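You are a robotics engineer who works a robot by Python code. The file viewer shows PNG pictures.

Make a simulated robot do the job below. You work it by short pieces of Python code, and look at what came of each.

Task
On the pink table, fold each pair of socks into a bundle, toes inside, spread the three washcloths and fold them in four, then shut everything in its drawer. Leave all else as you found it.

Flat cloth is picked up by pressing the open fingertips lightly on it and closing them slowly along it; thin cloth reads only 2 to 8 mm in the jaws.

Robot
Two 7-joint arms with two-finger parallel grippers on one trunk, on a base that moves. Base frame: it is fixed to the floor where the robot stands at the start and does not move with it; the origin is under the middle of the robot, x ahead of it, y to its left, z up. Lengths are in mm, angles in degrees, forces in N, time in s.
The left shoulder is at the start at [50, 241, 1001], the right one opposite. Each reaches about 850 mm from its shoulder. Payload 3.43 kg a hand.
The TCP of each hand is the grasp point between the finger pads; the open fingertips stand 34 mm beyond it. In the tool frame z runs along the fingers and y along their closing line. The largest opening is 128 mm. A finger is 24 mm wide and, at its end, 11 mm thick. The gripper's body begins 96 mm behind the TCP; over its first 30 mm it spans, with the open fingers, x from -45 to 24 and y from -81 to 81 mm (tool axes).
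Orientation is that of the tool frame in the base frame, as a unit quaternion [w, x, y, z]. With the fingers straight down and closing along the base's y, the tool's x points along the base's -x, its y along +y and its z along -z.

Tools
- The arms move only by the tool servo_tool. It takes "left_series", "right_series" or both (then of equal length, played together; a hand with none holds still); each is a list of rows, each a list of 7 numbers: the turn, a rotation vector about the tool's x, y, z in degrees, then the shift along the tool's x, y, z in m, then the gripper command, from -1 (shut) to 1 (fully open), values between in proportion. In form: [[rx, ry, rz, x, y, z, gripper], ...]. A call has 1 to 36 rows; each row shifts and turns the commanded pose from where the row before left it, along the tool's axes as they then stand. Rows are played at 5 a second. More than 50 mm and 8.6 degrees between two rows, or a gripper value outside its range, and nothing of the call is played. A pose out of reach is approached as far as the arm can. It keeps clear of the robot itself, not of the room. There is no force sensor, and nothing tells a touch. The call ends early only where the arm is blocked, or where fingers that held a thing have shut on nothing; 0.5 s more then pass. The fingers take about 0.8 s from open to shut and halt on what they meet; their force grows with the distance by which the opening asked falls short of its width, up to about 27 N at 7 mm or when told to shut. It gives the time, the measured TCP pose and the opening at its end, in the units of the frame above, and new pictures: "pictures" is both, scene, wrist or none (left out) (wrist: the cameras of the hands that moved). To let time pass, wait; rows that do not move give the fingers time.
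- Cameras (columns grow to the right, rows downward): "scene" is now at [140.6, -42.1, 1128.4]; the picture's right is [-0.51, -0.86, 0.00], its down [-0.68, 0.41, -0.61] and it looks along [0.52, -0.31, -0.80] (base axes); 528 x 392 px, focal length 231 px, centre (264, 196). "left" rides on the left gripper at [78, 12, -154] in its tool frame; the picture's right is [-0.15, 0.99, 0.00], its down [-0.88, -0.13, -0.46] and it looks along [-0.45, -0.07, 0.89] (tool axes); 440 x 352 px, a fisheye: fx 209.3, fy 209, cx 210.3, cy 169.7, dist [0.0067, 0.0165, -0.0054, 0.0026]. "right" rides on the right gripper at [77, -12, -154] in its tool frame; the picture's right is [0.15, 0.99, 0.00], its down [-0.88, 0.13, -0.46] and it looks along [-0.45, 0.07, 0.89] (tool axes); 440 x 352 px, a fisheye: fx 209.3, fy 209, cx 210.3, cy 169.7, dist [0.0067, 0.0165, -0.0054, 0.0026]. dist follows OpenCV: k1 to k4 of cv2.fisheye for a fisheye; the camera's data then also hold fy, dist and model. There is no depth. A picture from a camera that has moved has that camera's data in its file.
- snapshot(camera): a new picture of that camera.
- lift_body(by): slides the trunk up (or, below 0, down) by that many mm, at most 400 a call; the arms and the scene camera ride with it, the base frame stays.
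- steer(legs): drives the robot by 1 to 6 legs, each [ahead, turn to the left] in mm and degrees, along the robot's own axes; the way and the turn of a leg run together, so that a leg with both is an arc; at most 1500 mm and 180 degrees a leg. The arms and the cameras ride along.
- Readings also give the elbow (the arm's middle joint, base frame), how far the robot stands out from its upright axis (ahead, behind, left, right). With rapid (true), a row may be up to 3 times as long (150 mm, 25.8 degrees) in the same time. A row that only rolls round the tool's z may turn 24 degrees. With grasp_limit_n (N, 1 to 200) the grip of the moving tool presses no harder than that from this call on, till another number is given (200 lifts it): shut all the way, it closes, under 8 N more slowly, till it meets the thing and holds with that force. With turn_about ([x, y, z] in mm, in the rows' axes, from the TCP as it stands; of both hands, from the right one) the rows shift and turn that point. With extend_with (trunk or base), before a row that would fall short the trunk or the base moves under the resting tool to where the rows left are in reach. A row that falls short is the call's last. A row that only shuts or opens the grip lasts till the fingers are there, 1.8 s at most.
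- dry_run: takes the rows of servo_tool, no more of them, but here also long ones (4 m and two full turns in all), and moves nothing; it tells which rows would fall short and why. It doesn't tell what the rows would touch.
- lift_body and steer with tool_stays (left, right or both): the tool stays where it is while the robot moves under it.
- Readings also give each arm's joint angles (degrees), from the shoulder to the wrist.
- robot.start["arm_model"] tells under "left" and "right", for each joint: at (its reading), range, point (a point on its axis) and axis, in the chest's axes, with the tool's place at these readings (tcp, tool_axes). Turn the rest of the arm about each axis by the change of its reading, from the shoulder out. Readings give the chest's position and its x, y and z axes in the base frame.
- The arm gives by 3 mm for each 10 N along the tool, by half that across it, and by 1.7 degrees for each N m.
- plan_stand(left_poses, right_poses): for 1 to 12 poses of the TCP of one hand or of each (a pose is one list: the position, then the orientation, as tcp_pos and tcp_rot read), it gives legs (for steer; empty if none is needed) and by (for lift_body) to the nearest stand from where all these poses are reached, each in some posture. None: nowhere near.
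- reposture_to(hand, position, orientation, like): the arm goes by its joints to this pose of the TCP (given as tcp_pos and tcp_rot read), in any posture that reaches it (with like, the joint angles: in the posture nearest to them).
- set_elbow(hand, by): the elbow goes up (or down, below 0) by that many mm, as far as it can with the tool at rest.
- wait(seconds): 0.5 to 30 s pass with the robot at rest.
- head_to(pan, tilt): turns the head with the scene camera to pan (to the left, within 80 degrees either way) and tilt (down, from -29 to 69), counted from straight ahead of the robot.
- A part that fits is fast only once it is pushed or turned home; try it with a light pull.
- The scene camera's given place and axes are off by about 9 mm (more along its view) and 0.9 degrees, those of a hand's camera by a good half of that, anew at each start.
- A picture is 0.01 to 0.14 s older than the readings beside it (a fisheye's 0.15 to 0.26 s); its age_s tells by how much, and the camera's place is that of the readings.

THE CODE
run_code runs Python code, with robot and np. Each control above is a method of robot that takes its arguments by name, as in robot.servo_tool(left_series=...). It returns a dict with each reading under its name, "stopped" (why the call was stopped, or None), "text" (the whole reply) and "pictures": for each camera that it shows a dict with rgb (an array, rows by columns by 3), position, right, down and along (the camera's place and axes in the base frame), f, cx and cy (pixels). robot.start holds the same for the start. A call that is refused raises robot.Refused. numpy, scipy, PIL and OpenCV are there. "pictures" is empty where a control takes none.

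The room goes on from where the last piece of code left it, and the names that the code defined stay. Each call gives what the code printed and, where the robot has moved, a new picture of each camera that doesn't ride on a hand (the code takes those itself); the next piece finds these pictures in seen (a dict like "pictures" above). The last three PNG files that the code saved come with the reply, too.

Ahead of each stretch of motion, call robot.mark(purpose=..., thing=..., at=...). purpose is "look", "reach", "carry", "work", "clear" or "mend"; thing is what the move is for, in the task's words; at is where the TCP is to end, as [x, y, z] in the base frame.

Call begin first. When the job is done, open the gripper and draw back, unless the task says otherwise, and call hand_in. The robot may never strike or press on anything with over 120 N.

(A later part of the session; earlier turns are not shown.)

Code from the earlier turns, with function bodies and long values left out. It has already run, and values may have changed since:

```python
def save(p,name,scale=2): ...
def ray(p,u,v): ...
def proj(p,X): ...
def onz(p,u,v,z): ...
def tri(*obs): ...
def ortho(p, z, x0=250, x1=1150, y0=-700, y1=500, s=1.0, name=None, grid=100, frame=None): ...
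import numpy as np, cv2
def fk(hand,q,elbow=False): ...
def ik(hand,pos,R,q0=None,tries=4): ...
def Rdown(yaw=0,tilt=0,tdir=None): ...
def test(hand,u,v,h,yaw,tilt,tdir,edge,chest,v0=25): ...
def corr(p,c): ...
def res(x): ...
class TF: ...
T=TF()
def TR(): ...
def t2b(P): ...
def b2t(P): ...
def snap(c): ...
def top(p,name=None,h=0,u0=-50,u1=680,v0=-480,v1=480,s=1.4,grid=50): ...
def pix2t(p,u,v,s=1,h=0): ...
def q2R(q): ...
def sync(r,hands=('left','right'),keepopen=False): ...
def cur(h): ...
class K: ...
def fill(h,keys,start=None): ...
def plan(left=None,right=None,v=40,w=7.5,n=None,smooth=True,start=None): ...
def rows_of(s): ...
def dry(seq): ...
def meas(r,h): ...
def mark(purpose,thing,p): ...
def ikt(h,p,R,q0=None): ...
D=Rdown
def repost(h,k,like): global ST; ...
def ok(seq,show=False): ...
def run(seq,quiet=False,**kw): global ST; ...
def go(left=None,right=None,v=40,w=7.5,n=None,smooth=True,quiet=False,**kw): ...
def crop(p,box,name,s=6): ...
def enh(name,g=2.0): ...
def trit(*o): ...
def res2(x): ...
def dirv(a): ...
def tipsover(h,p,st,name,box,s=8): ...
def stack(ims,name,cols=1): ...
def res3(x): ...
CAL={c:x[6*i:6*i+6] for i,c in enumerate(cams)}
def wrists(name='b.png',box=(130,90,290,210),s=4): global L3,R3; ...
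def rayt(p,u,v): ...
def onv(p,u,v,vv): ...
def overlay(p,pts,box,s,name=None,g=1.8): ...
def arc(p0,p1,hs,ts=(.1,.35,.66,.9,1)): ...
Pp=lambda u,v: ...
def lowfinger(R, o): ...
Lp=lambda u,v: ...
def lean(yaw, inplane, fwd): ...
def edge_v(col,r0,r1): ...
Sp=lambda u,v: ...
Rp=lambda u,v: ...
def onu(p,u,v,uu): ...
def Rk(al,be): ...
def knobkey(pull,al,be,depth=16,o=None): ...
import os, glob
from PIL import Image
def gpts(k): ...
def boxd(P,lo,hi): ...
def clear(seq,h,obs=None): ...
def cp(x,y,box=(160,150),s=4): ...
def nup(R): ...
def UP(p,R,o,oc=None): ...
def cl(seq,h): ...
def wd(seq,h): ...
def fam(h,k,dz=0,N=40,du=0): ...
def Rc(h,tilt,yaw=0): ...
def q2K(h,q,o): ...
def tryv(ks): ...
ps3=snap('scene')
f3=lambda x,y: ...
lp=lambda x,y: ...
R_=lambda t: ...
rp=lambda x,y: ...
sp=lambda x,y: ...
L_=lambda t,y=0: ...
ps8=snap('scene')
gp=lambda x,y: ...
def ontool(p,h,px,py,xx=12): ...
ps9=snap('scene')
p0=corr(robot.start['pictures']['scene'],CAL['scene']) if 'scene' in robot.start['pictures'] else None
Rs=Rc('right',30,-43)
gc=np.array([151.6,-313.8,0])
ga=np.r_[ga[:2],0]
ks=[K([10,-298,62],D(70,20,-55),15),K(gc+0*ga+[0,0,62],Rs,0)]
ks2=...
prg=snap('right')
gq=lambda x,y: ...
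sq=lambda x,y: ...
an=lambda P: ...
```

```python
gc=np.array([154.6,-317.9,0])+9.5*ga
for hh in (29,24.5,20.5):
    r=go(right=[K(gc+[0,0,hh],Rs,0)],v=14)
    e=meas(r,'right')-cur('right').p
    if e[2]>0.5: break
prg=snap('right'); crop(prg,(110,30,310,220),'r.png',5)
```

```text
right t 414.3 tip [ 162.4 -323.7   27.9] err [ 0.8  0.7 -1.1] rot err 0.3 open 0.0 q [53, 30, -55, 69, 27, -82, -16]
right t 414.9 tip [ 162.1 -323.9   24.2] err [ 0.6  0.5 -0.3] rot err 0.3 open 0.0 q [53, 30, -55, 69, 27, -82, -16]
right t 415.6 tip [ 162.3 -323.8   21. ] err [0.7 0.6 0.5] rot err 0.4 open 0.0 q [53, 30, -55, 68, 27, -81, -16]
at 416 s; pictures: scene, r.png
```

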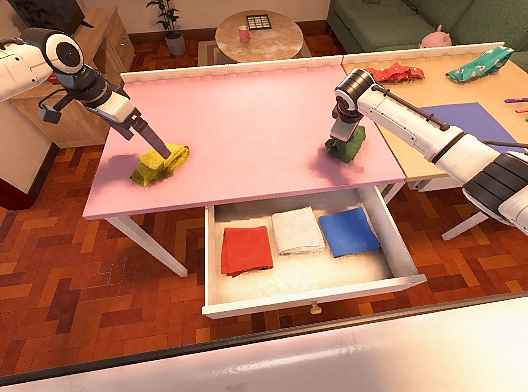

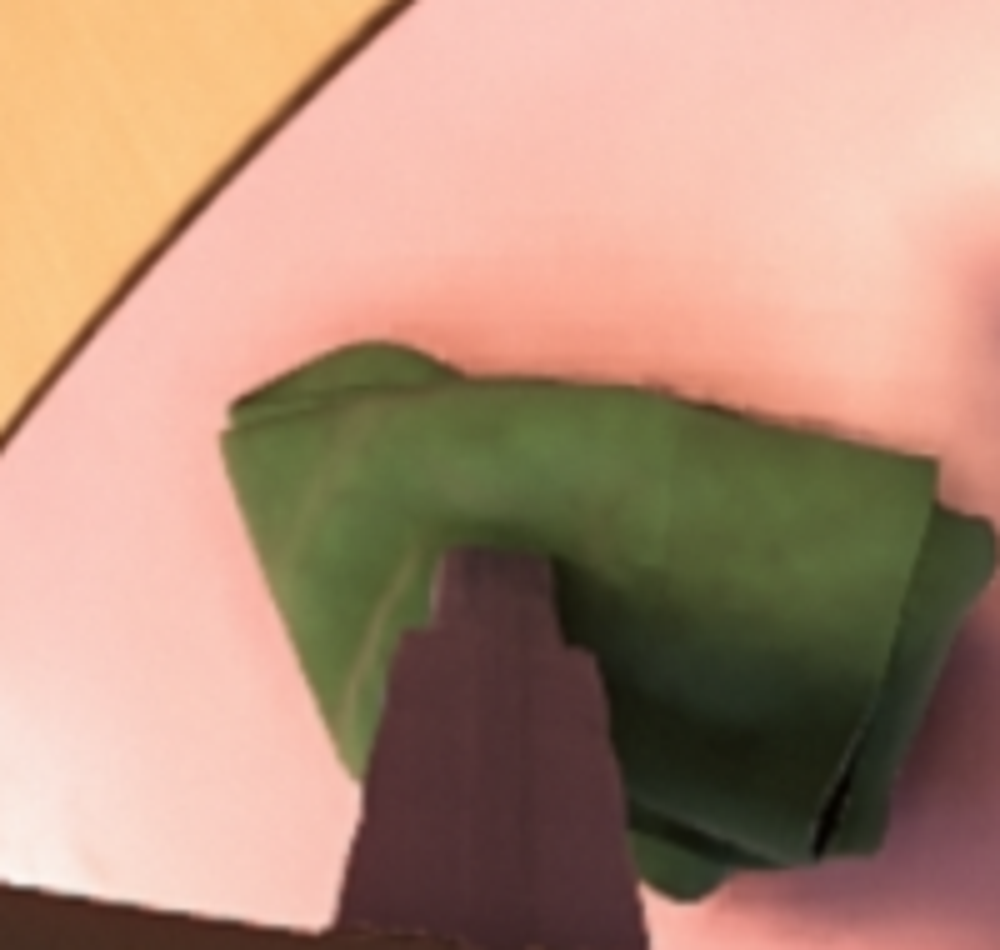

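```python
mark('carry','green sock bundle',[26,-285,21])
r=go(right=[K([125,-304,21],Rc('right',30,-24),0),K([78,-291,21],Rc('right',30,-2),0)],v=18,w=6)
prg=snap('right'); crop(prg,(110,30,330,220),'r.png',5)
ps9=snap('scene'); crop(ps9,(300,120,390,200),'s.png',10)
```

```text
right t 417.7 tip [  78.9 -290.8   20.7] err [ 0.9  0.2 -0.3] rot err 0.3 open 0.0 q [40, 54, -56, 101, 40, -65, -43]
at 418 s; pictures: scene, r.png, s.png
```

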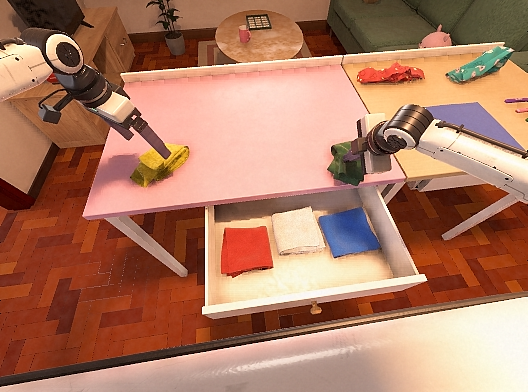

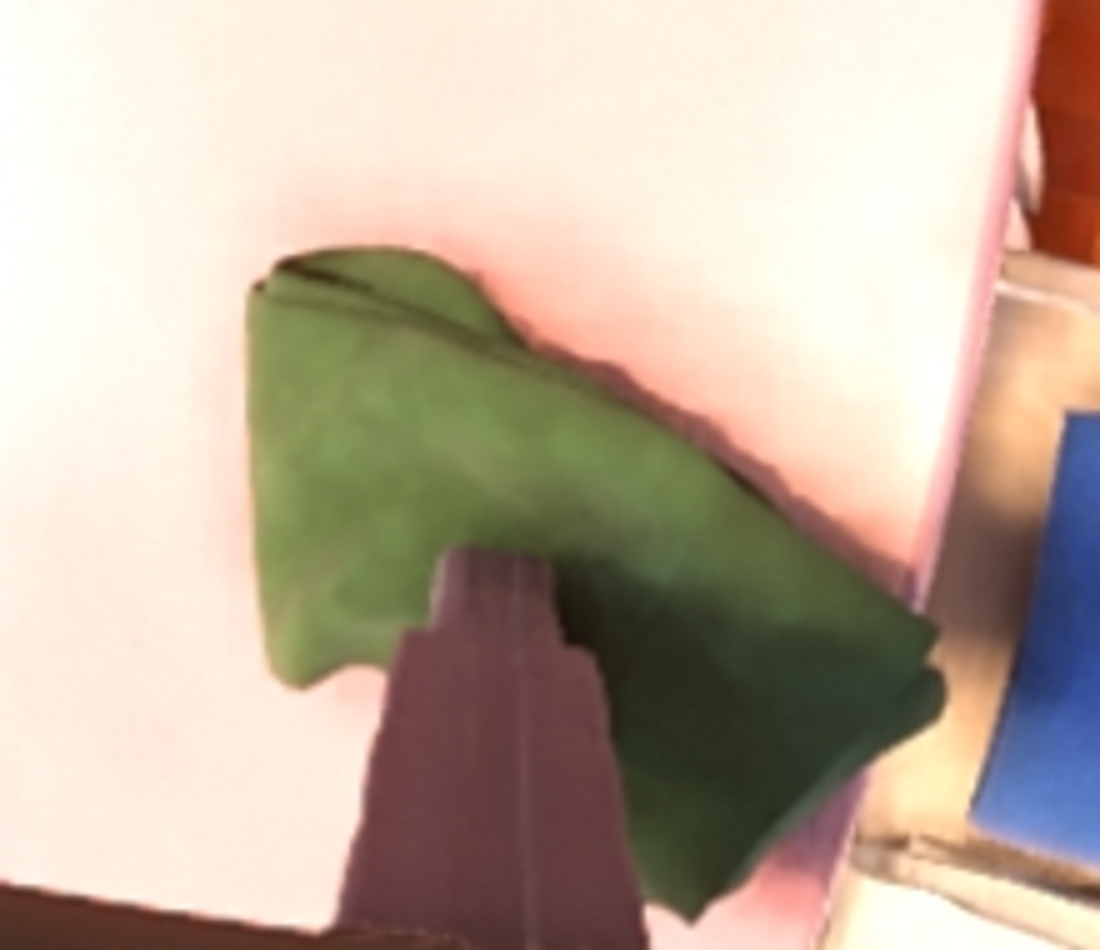

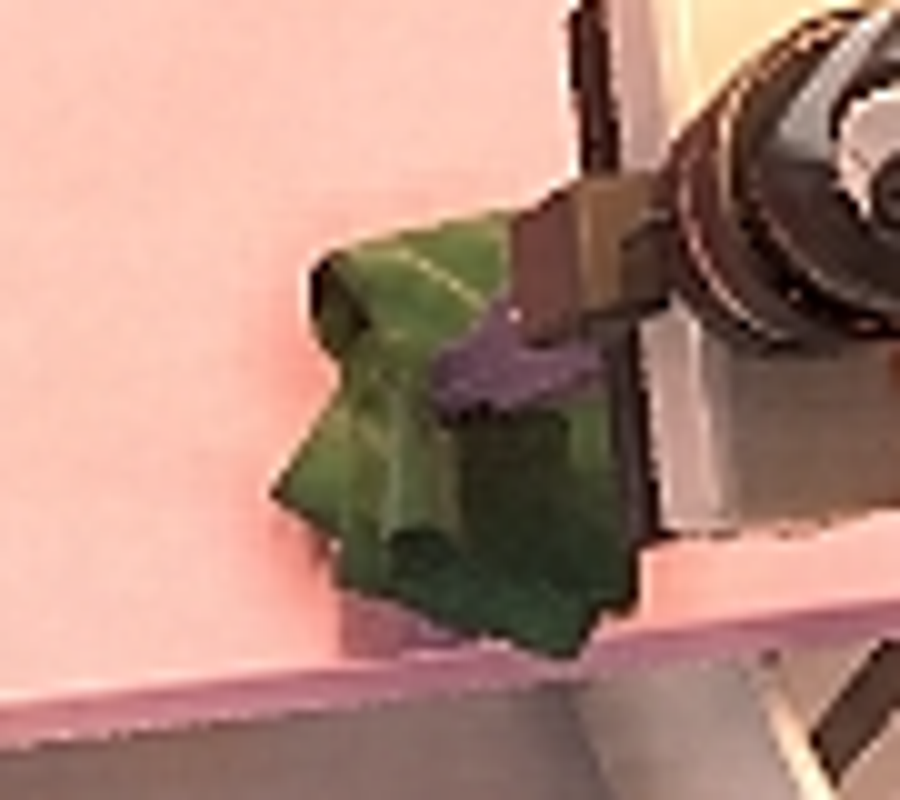

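```python
sq=lambda x,y:(300+x/10-.5,120+y/10-.5)
print('nearfold L',b2t(onz(ps9,*sq(273,493),T.o[2]+8)).round())
for nm,a,b in (('inner cuff R',(940,700),(570,655)),('outer cuff R',(938,632),(635,605)),('cuff L',(693,920),(338,585)),('far L',(295,688),(325,255))):
    print(nm,trit((prg,*gq(*a)),(ps9,*sq(*b))))
print([pix2t(prg,*gp(x,y),1,hh).round().tolist() for x,y,hh in ((250,290,17),(400,247,4),(530,345,4),(730,465,8),(1010,150,0),(915,590,0))])
```

```text
nearfold L [  55. -226.    8.]
inner cuff R (array([  -8., -293.,    3.]), [0.2, 0.2])
outer cuff R (array([  -4., -309.,   17.]), [1.1, 1.1])
cuff L (array([  24., -232.,   10.]), [3.1, 3.1])
far L (array([ 128., -257.,   25.]), [2.4, 2.4])
[[150.0, -345.0, 17.0], [120.0, -357.0, 4.0], [86.0, -340.0, 4.0], [40.0, -326.0, 8.0], [2.0, -393.0, 0.0], [2.0, -311.0, 0.0]]
at 418 s; pictures: none, as the robot has not moved
```

```python
Rq=lambda t,y:Rc('right',t,y)
cp_=np.array([67,-285.])
ks=[K([66,-288,48],Rq(22,-8),30),UP([*cp_,62],Rq(14,-18),126)]
ks2=[UP([*cp_,26],Rq(24,-20),126),UP([*cp_,14.5],Rq(26,-20),126)]
ks3=[UP([34,-280,14.5],Rq(40,-14),126),UP([3,-277,14.5],Rq(55,-8),126)]
ks4=[UP([3,-277,15],Rq(70,-8),95),UP([3,-277,16],Rq(72,-8),55),UP([3,-277,18],Rq(70,-8),22)]
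seq=plan(right=ks+ks2+ks3+ks4,n=[2,4,2,1,2,2,3,3,3]); print(ok(seq,True),cl(seq,'right'))
for k in seq['right']: print((k.p-nup(k.R)*k.o/2).round(),(k.p+nup(k.R)*k.o/2).round(),round(k.o))
```

```text
dry 24 rows: every row is in reach
True {'top': (3.0, 24), 'panel': (18.0, 17), 'lw': (321.0, 10), 'rw': (31.0, 18), 'floor': (42.0, 15)}
[  78. -291.   21.] [  78. -291.   21.] 0
[  66. -289.   36.] [  80. -291.   42.] 15
[  52. -286.   42.] [  80. -290.   54.] 30
[  28. -279.   39.] [  77. -288.   57.] 54
[  -3. -268.   36.] [  70. -285.   60.] 78
[ -31. -256.   33.] [  64. -283.   61.] 102
[ -49. -247.   32.] [  67. -285.   62.] 126
[ -46. -246.    7.] [  67. -285.   48.] 126
[ -41. -246.  -25.] [  67. -285.   26.] 126
[ -39. -246.  -41.] [  67. -285.   14.] 126
[ -43. -249.  -51.] [  60. -283.   13.] 126
[ -52. -253.  -59.] [  47. -282.   14.] 126
[ -60. -257.  -66.] [  34. -280.   14.] 126
[ -65. -260.  -75.] [  22. -279.   14.] 126
[ -69. -264.  -83.] [  11. -278.   13.] 126
[ -69. -267.  -89.] [   3. -277.   15.] 126
[ -57. -269.  -86.] [   0. -277.   14.] 116
[ -42. -271.  -81.] [   2. -277.   15.] 105
[ -29. -272.  -74.] [   3. -277.   15.] 95
[ -23. -273.  -63.] [   3. -277.   14.] 82
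[ -18. -274.  -50.] [   3. -277.   15.] 68
[ -14. -275.  -36.] [   3. -277.   16.] 55
[ -11. -275.  -25.] [   3. -277.   17.] 44
[  -7. -276.  -14.] [   3. -277.   17.] 33
[  -4. -276.   -3.] [   3. -277.   18.] 22
at 418 s; pictures: scene
```

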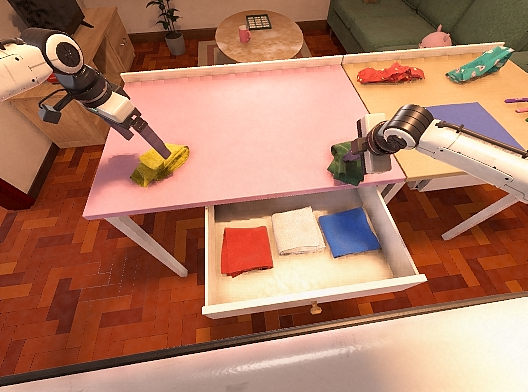

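```python
def ups(h,pts):
    "pts: (p,tilt,yaw,o,rows); first is the start. One key per row, upper tip exact."
    out=[]
    for a,b in zip(pts[:-1],pts[1:]):
        for i in range(1,b[4]+1):
            t=i/b[4]; f=lambda x,y:np.array(x,float)*(1-t)+np.array(y,float)*t
            out.append(UP(f(a[0],b[0]),Rc(h,float(f(a[1],b[1])),float(f(a[2],b[2]))),float(f(a[3],b[3]))))
    return out
mark('reach','green sock bundle',[67,-285,15])
r=go(right=[K([66,-288,54],Rq(22,-8),30),UP([*cp_,66],Rq(14,-18),126)],n=[2,4])
r=go(right=[UP([*cp_,26],Rq(24,-20),126),UP([*cp_,14.5],Rq(26,-20),126)],n=[2,2])
mark('carry','green sock bundle',[-10,-277,-15])
r=go(right=ups('right',[([*cp_,14.5],26,-20,126,0),([38,-281,14.2],46,-14,100,4),([4,-277,14.2],66,-8,72,5)]),smooth=False)
prg=snap('right'); crop(prg,(110,30,330,220),'r.png',5)
ps9=snap('scene'); crop(ps9,(300,140,400,230),'s.png',10)
```

```text
right t 419.6 tip [   9.3 -266.5   50.1] err [ 0.4 -0.4 -0.6] rot err 0.3 open 126.2 q [47, 51, -55, 106, 52, -90, -26]
right t 420.9 tip [  14.9 -265.4  -13.1] err [1.1 0.2 0. ] rot err 0.3 open 126.5 q [37, 50, -60, 108, 30, -78, -16]
right t 423.2 tip [ -10.3 -274.8  -18.3] err [0.2 0.2 0.4] rot err 0.3 open 71.9 q [13, 56, -71, 111, -43, -63, 19]
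at 423 s; pictures: scene, r.png, s.png
```

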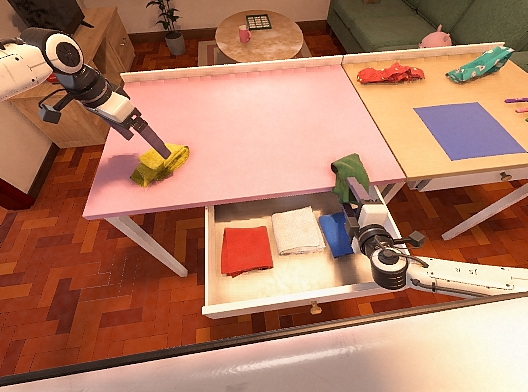

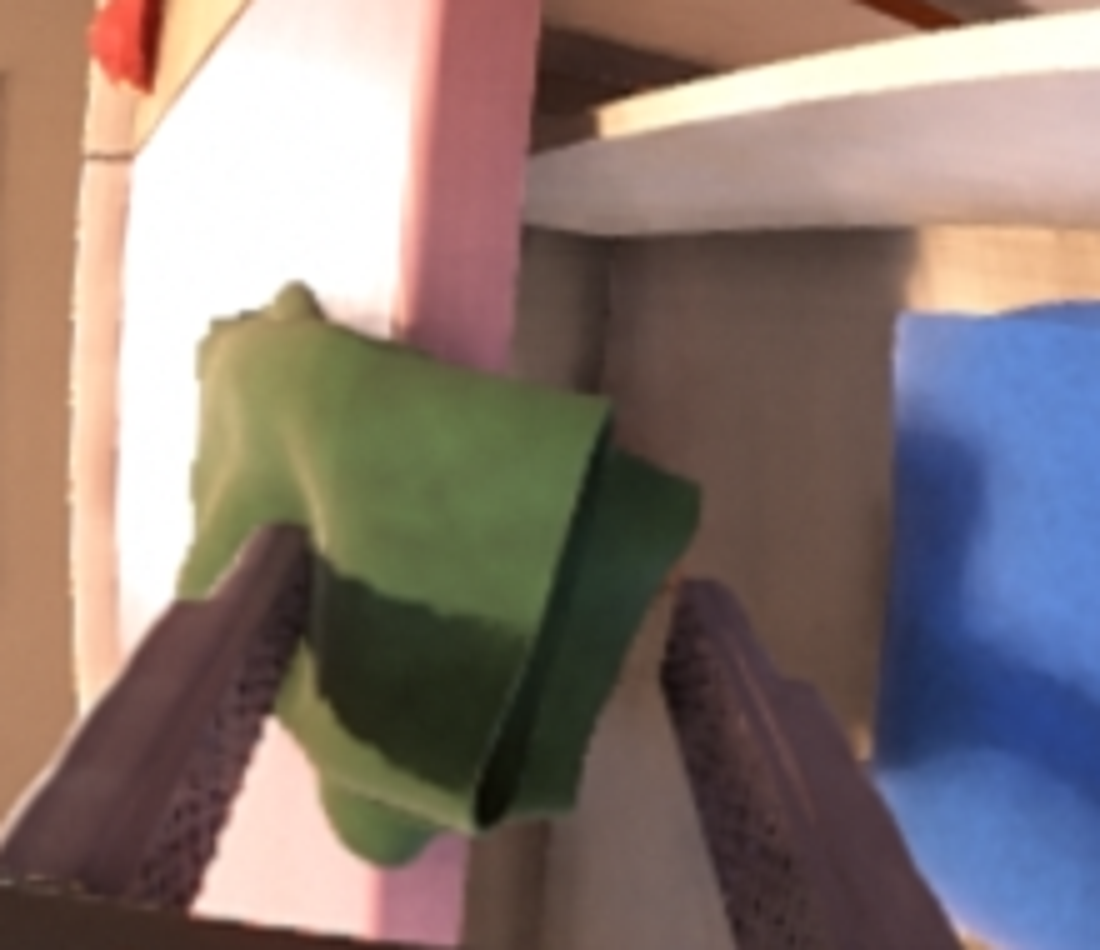

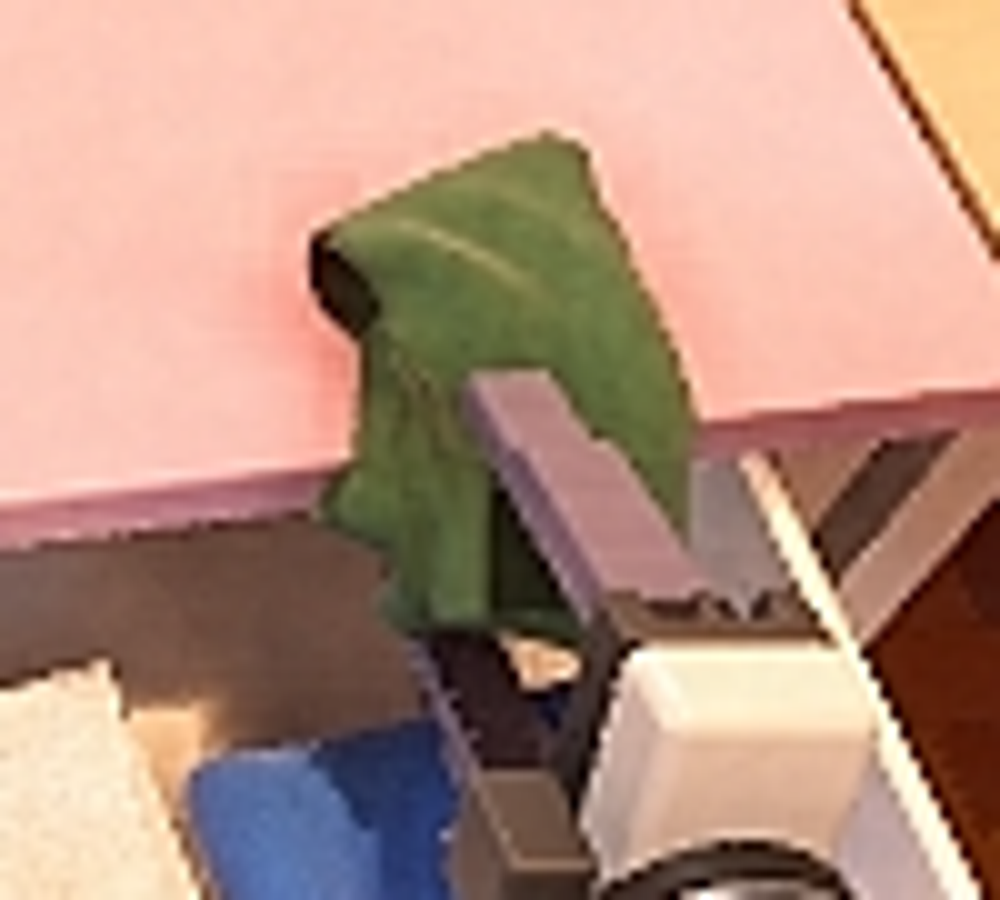

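```python
sq=lambda x,y:(300+x/10-.5,140+y/10-.5)
for nm,a,b in (('nearfold L',(385,862),(322,512)),('inner cuff L',(575,805),(385,615)),('outer cuff L',(485,828),(440,630)),('far R',(215,325),(550,135))):
    print(nm,trit((prg,*gq(*a)),(ps9,*sq(*b))))
for nm,(x,y),vv in (('inner R',(700,490),-312),('inner mid',(635,640),-280),('outer R',(612,400),-322),('outer mid',(535,640),-277)):
    print(nm,onv(prg,*gq(x,y),vv))
print('back of drawer',[pix2t(prg,*gp(x,y),1,-139).round().tolist() for x,y in ((610,245),(545,850))])
```

```text
nearfold L (array([ -14., -221.,    1.]), [1.3, 1.3])
inner cuff L (array([ -34., -240.,  -29.]), [0.1, 0.1])
outer cuff L (array([ -51., -245.,   -4.]), [2.9, 2.9])
far R (array([  98., -323.,   18.]), [3.7, 3.7])
inner R [ -98. -312.   -1.]
inner mid [ -53. -280.  -25.]
outer R [-115. -322.   22.]
outer mid [ -42. -277.  -12.]
back of drawer [[164.0, -368.0, -139.0], [162.0, -112.0, -139.0]]
at 423 s; pictures: none, as the robot has not moved
```

```python
ks=ups('right',[([4,-277,14.2],66,-8,72,0),([4,-277,14.5],73,-8,60,2),([4,-277,15.5],72,-8,34,4),([4,-277,17],70,-8,22,2)])
ks+=[UP([4,-277,18],Rq(70,-8),19,0),UP([3.5,-277,19],Rq(70,-8),19,0)]
r=go(right=ks,smooth=False)
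prg=snap('right'); crop(prg,(110,30,330,220),'r.png',5)
ps9=snap('scene'); crop(ps9,(300,140,400,230),'s.png',10)
```

```text
right t 425.9 tip [   1.  -276.5    9.9] err [ 0.7  0.1 -0.2] rot err 0.3 open 12.1 q [13, 57, -69, 113, -45, -64, 19]
at 426 s; pictures: scene, r.png, s.png
```

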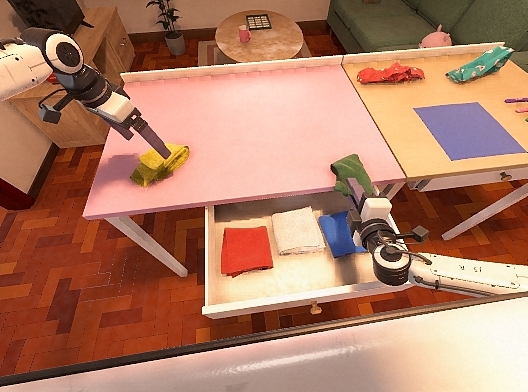

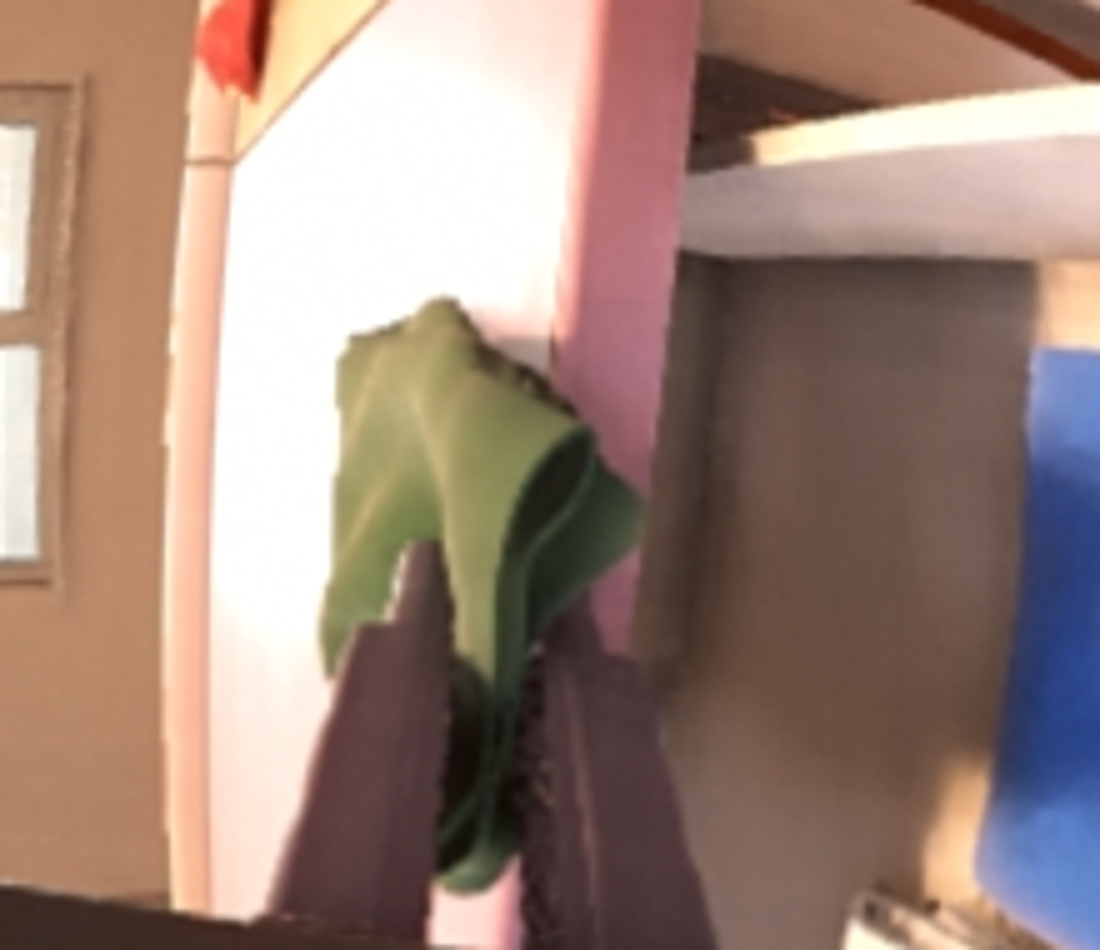

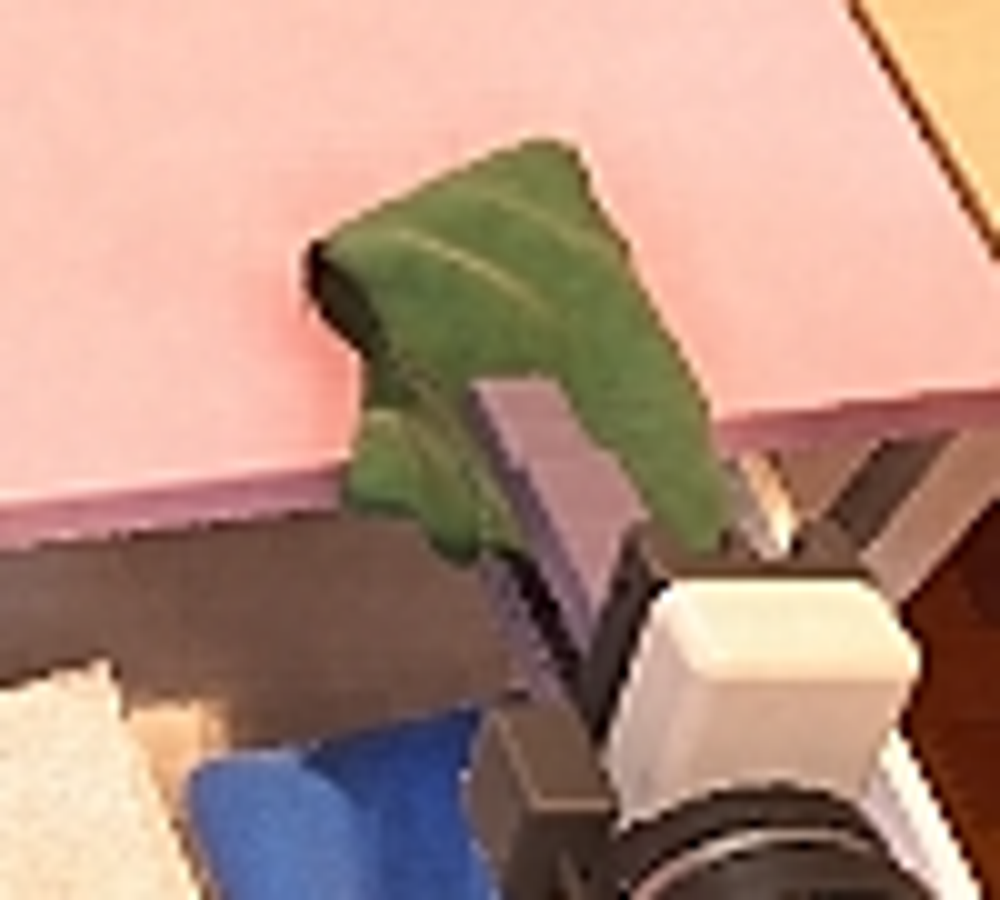

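```python
ks=[K([-14,-276,44],Rq(58,-6),0),K([-62,-270,62],Rq(46,12)),K([-140,-240,38],Rq(41,55)),K([-199,-208,-20],Rq(40,90))]
ks2=[K([-200,-208,-58],Rq(40,90)),K([-200,-240,-76],Rq(34,90)),K([-200,-268,-100],Rq(24,90)),K([-200,-282,-123],Rq(13,90)),K([-200,-322,-118],Rq(4,90),44),K([-200,-322,-30],Rq(4,90),44)]
seq=plan(right=ks+ks2,v=24); print(ok(seq,True),cl(seq,'right'),min(wd(seq,'right')))
mark('carry','green sock bundle',[-200,-282,-123])
r=go(right=ks,v=24)
prg=snap('right'); crop(prg,(110,30,330,220),'r.png',5)
ps9=snap('scene'); crop(ps9,(300,210,410,310),'s.png',9)
```

```text
dry 30 rows: right hand would fall short: row 18 (row 18: joint 7 at its end (1 is at the shoulder); short by 8.0 mm and 0.0 degrees; another posture of the arm reaches the last pose; with extend_with the robot looks for a place from which the rows are in reach)
False {'top': (2.0, 0), 'panel': (18.0, 20), 'lw': (328.0, 16), 'rw': (-1.0, 26), 'floor': (15.0, 24)} 269
right t 433.4 tip [-198.1 -208.   -20.5] err [ 0.9  0.  -0.5] rot err 0.4 open 11.5 q [-1, 76, -38, 113, 105, -46, -172]
at 434 s; pictures: scene, r.png, s.png
```

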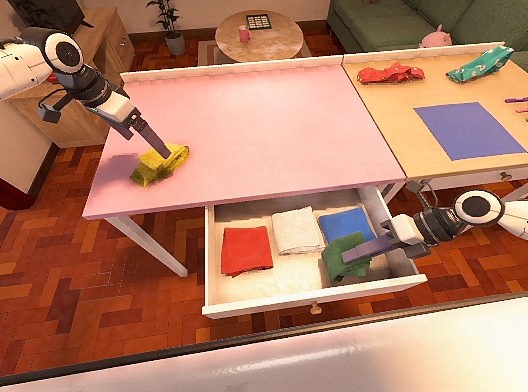

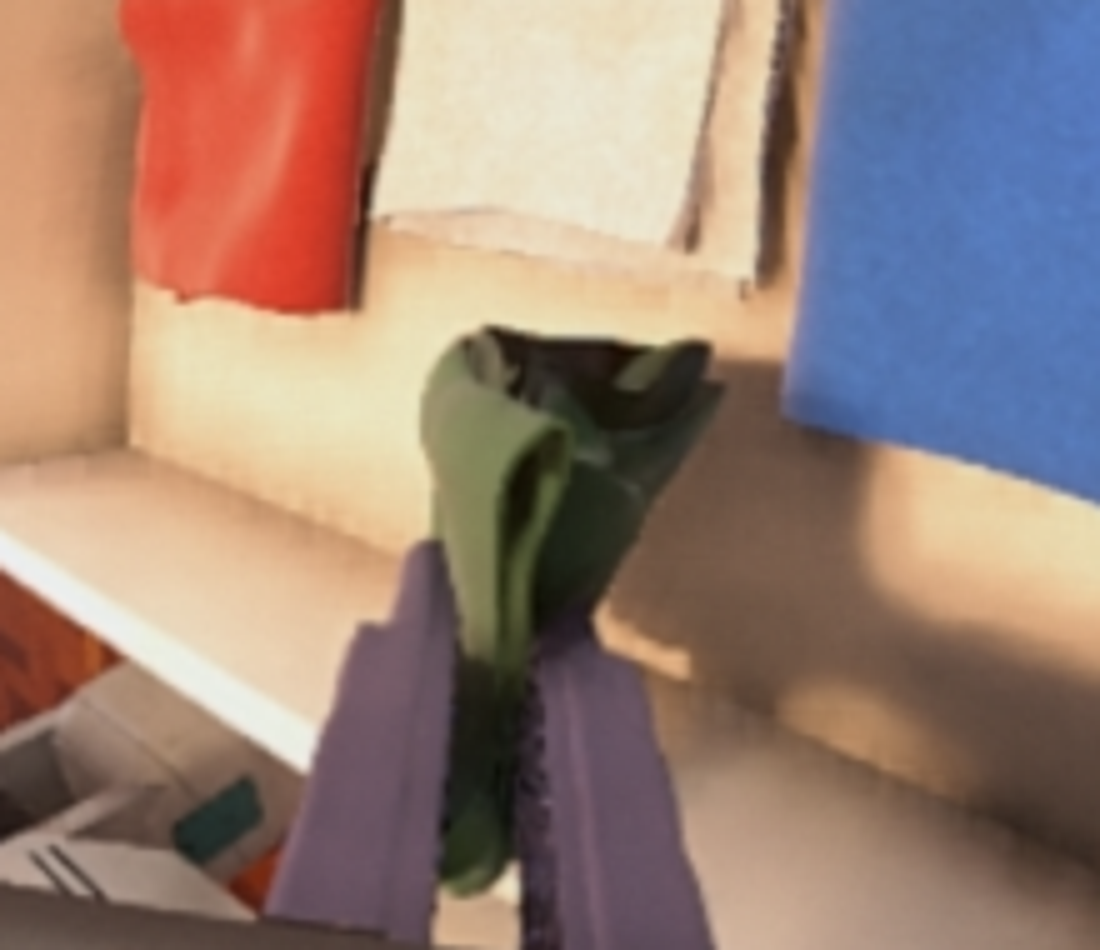

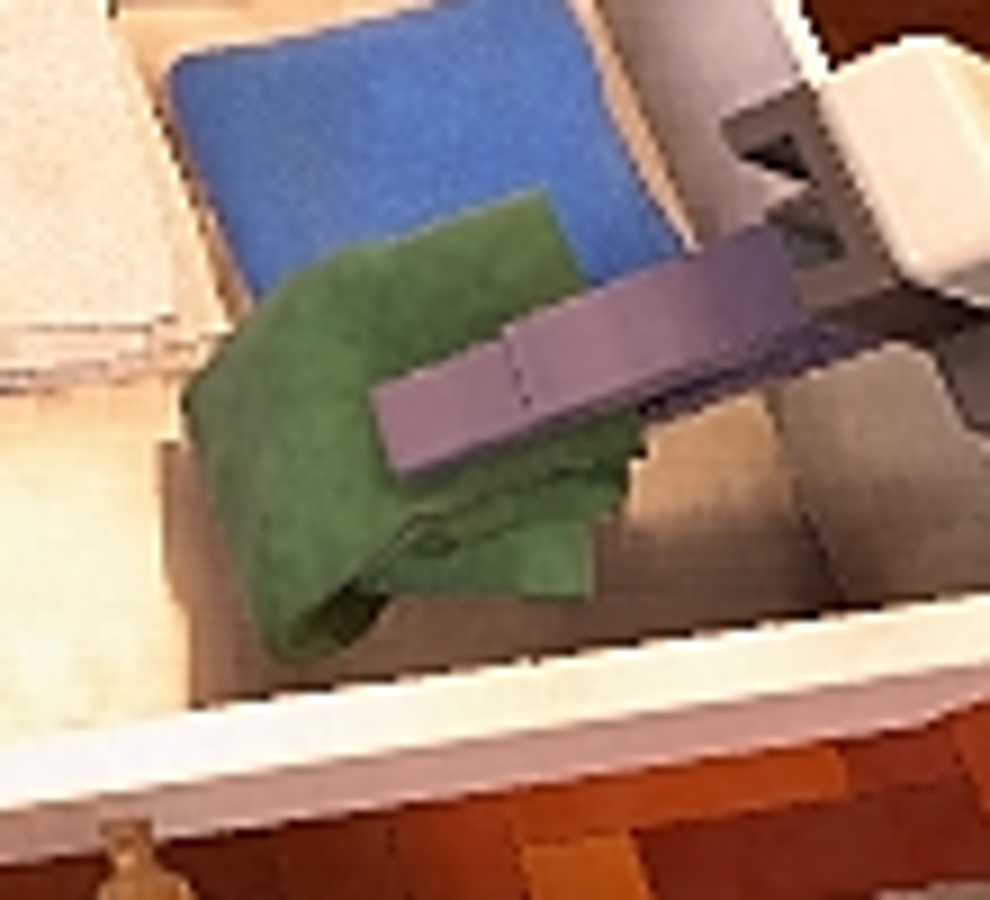

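```python
ks2=[K([-196,-206,-58],Rq(37,82)),K([-197,-236,-78],Rq(32,85)),K([-199,-262,-102],Rq(23,88)),K([-200,-274,-123],Rq(13,90))]
ks3=[K([-200,-312,-118],Rq(3,90),48),K([-200,-314,-60],Rq(2,90),48),K([-195,-310,-20],Rq(2,85),48)]
seq=plan(right=ks2+ks3,v=18); print(ok(seq,True),cl(seq,'right'))
if ok(seq):
    r=go(right=ks2,v=18)
    prg=snap('right'); crop(prg,(110,30,330,220),'r.png',5)
    ps9=snap('scene'); crop(ps9,(300,210,410,310),'s.png',9)
```

```text
dry 20 rows: every row is in reach
True {'top': (100.0, 10), 'panel': (15.0, 9), 'lw': (324.0, 2), 'rw': (8.0, 13), 'floor': (14.0, 11)}
right t 436.9 tip [-199.7 -273.2 -122.1] err [0.3 0.8 0.9] rot err 0.1 open 11.5 q [6, 66, -48, 110, 61, -55, -144]
at 437 s; pictures: scene, r.png, s.png
```

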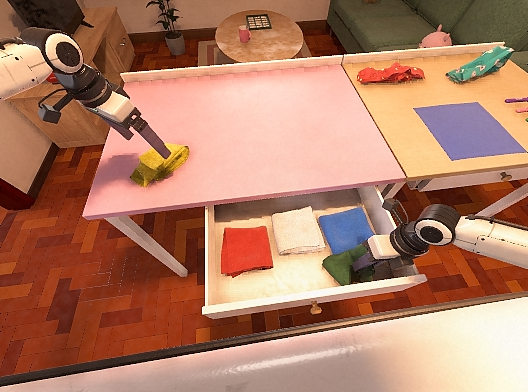

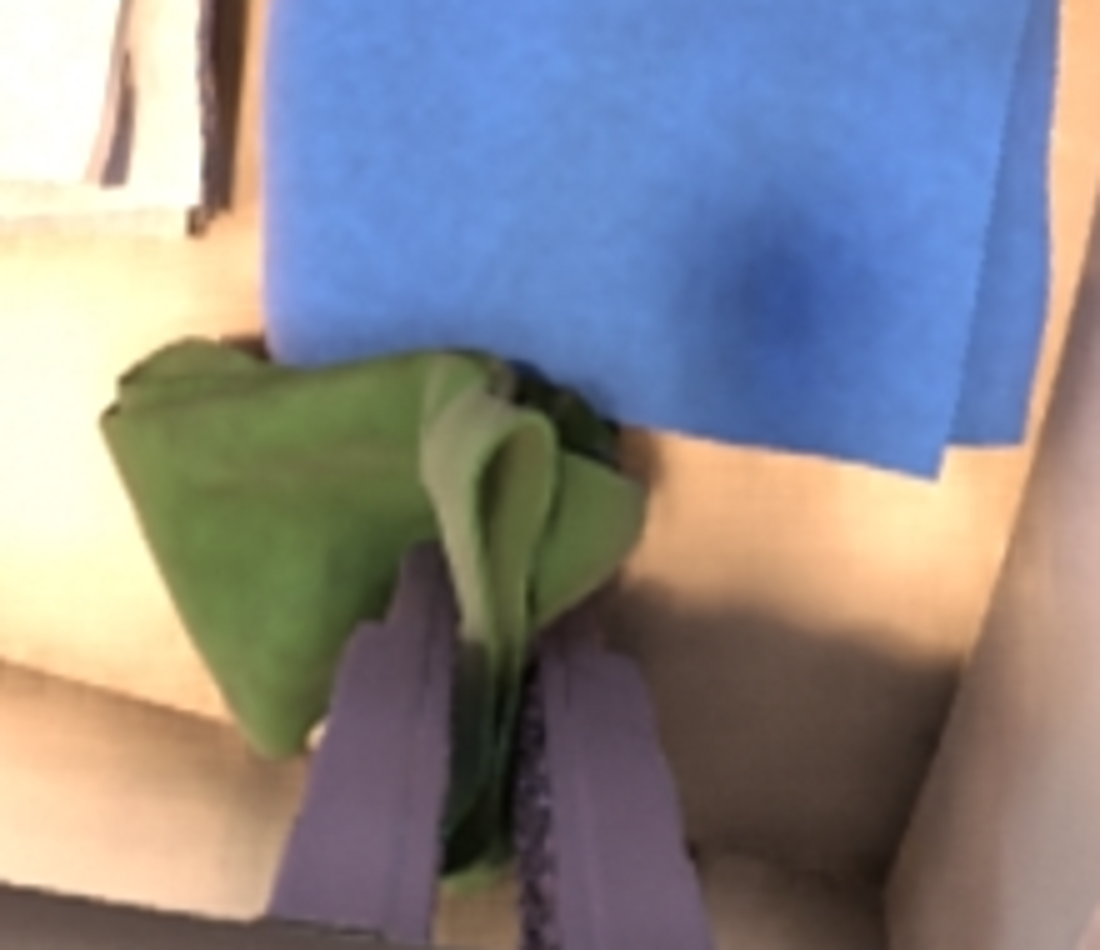

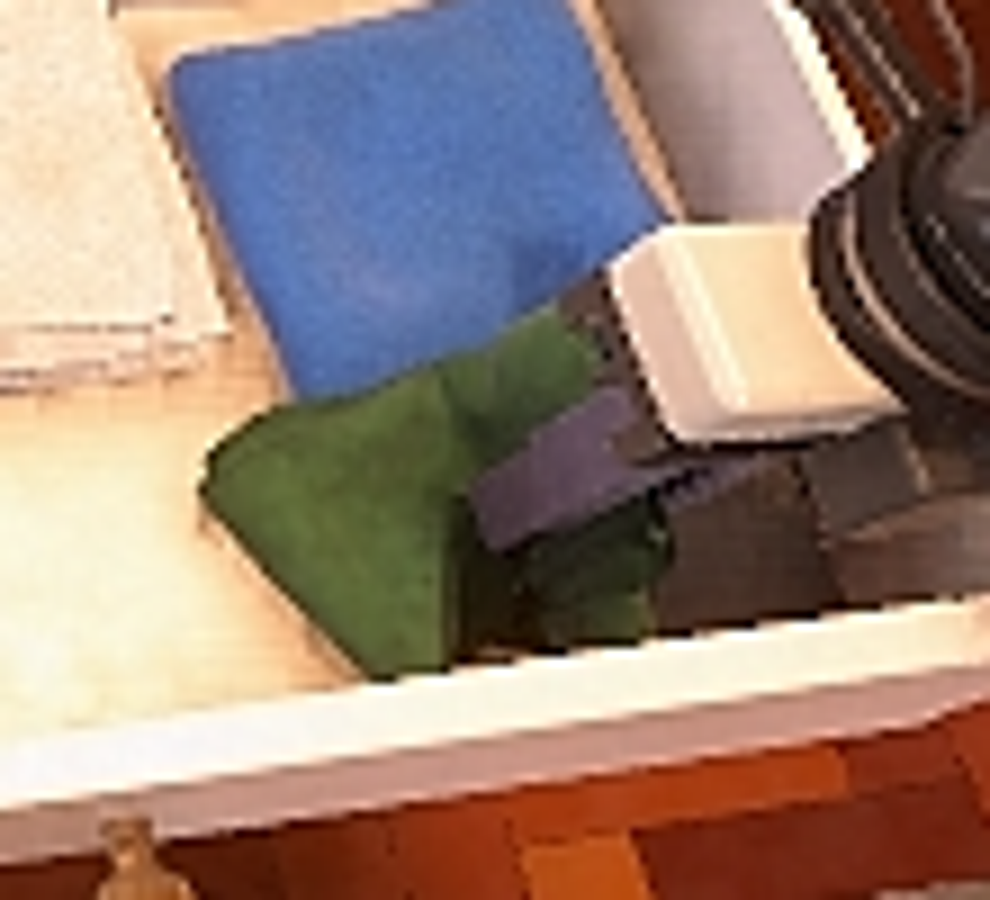

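```python
mark('clear','green sock bundle',[-195,-312,-20])
ks3=[K([-200,-297,-110],Rq(7,90),56),K([-200,-314,-104],Rq(2,90),56),K([-200,-316,-70],Rq(2,90),56),K([-196,-312,-15],Rq(2,88),56)]
seq=plan(right=ks3,n=[4,2,2,2]); print(cl(seq,'right'))
r=go(right=ks3,n=[4,2,2,2])
prg=snap('right'); crop(prg,(110,30,330,220),'r.png',5)
ps9=snap('scene'); crop(ps9,(300,210,410,310),'s.png',9)
```

```text
{'top': (100.0, 0), 'panel': (17.0, 0), 'lw': (357.0, 0), 'rw': (4.0, 6), 'floor': (15.0, 0)}
right t 440.1 tip [-196.3 -311.8  -14.7] err [-0.3  0.2  0.3] rot err 0.3 open 56.1 q [12, 77, -43, 127, 62, -73, -131]
at 440 s; pictures: scene, r.png, s.png
```

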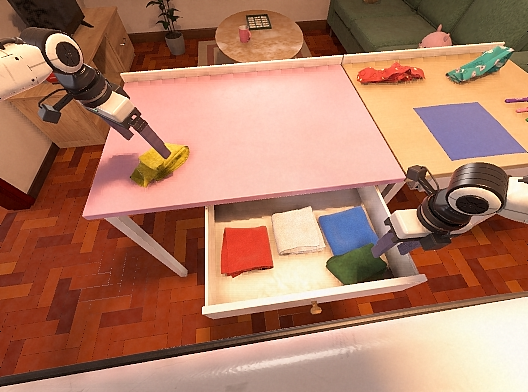

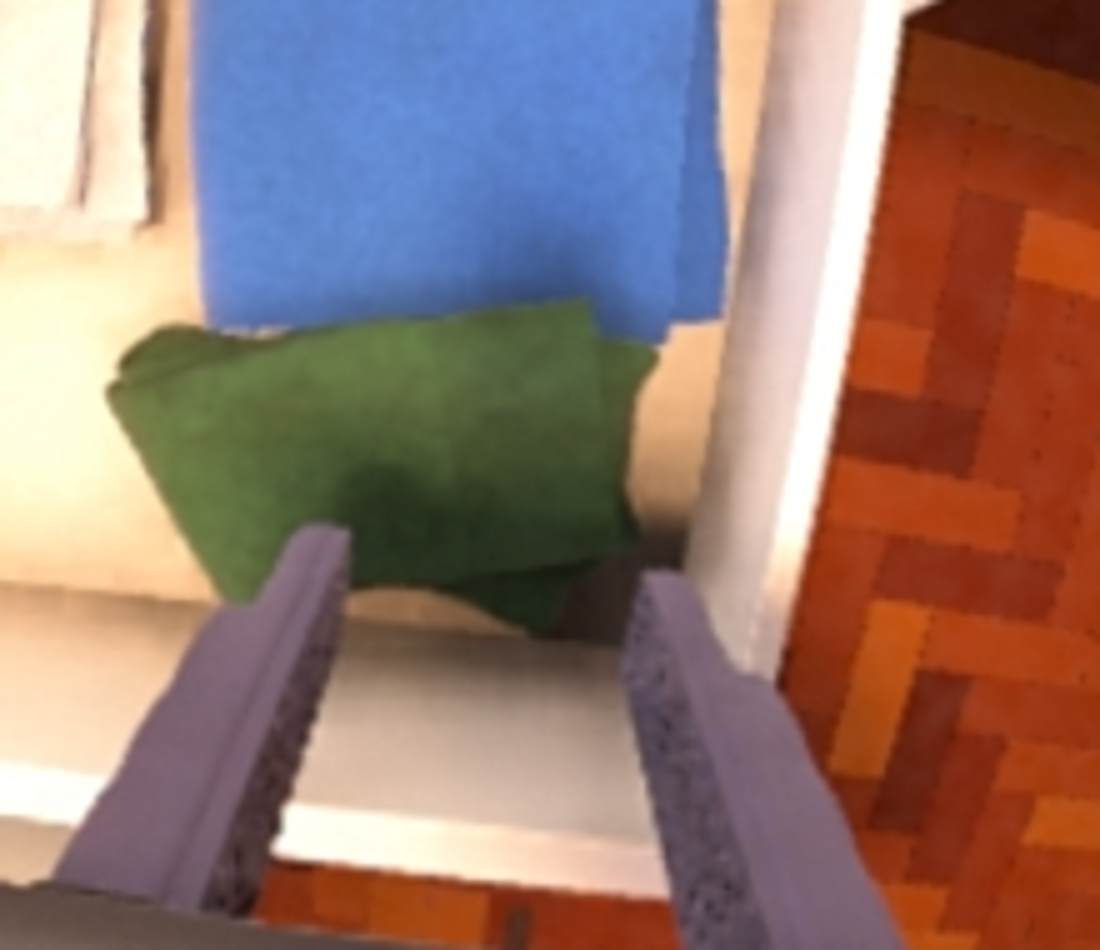

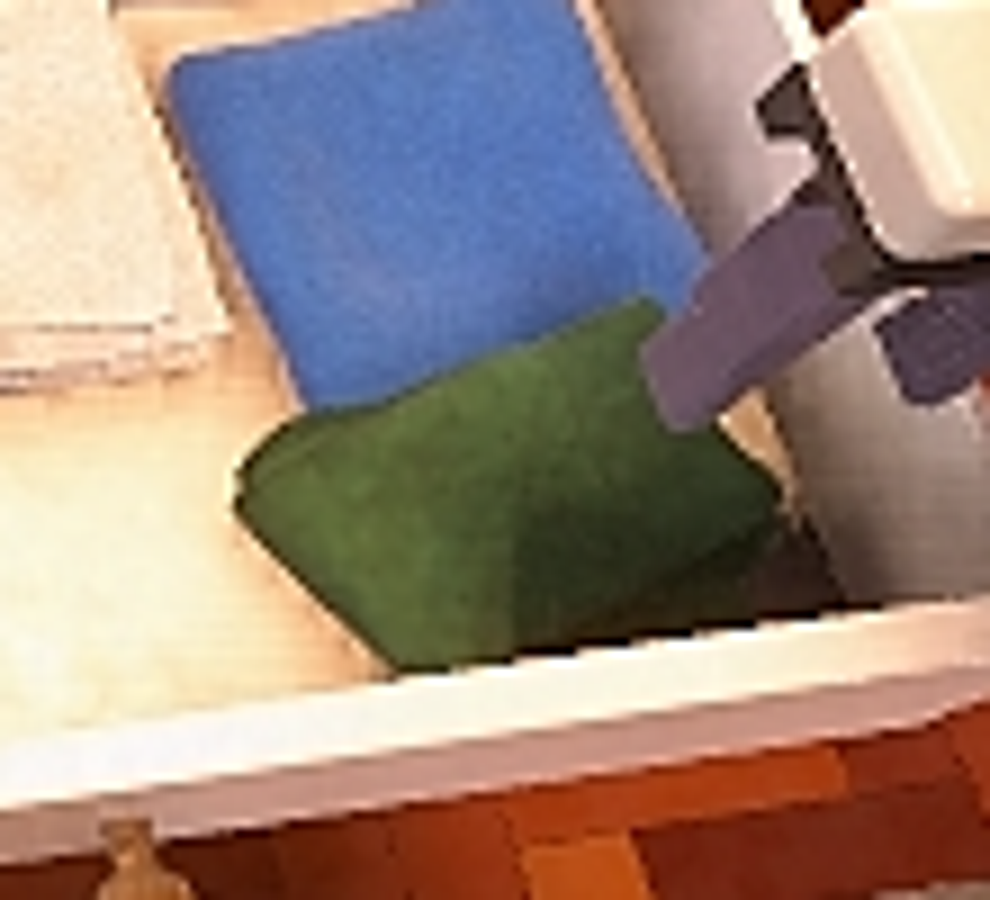

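```python
ply=snap('left'); ps9=snap('scene')
crop(ps8,(120,130,200,195),'g3.png',12)
a=ply['rgb'][50:190,165:265]; Image.fromarray(a).resize((800,1120),Image.BICUBIC).save('l.png')
yq=lambda x,y:(120+x/12-.5,130+y/12-.5)
ps_y=ps3
crop(ps_y,(120,130,200,195),'g3.png',12)
for nm,a,b in (('cuff R',(350,180),(310,692)),('cuff L',(622,138),(125,570)),('nearfold R',(328,310),(450,605)),('far R',(445,760),(810,197)),('far L',(702,650),(480,152)),('flap L',(690,400),(222,338)),('flap R',(338,420),(500,470))):
    print(nm,trit((ply,*gq(*a)),(ps_y,*yq(*b))))
print([pix2t(ply,*gp(x,y),1,hh).round().tolist() for x,y,hh in ((680,315,12),(500,378,32),(500,320,20),(325,560,4),(710,600,4))])
```

```text
cuff R (array([ 68., 293.,   5.]), [1.8, 1.8])
cuff L (array([108., 343.,   6.]), [0.1, 0.1])
nearfold R (array([ 86., 264.,   6.]), [0.0, 0.0])
far R (array([199., 181.,  17.]), [0.6, 0.6])
far L (array([221., 264.,  23.]), [0.7, 0.7])
flap L (array([155., 314.,  34.]), [2.0, 2.0])
flap R (array([106., 248.,  26.]), [3.1, 3.1])
[[149.0, 323.0, 12.0], [124.0, 286.0, 32.0], [117.0, 293.0, 20.0], [133.0, 206.0, 4.0], [224.0, 271.0, 4.0]]
at 440 s; pictures: l.png, g3.png
```

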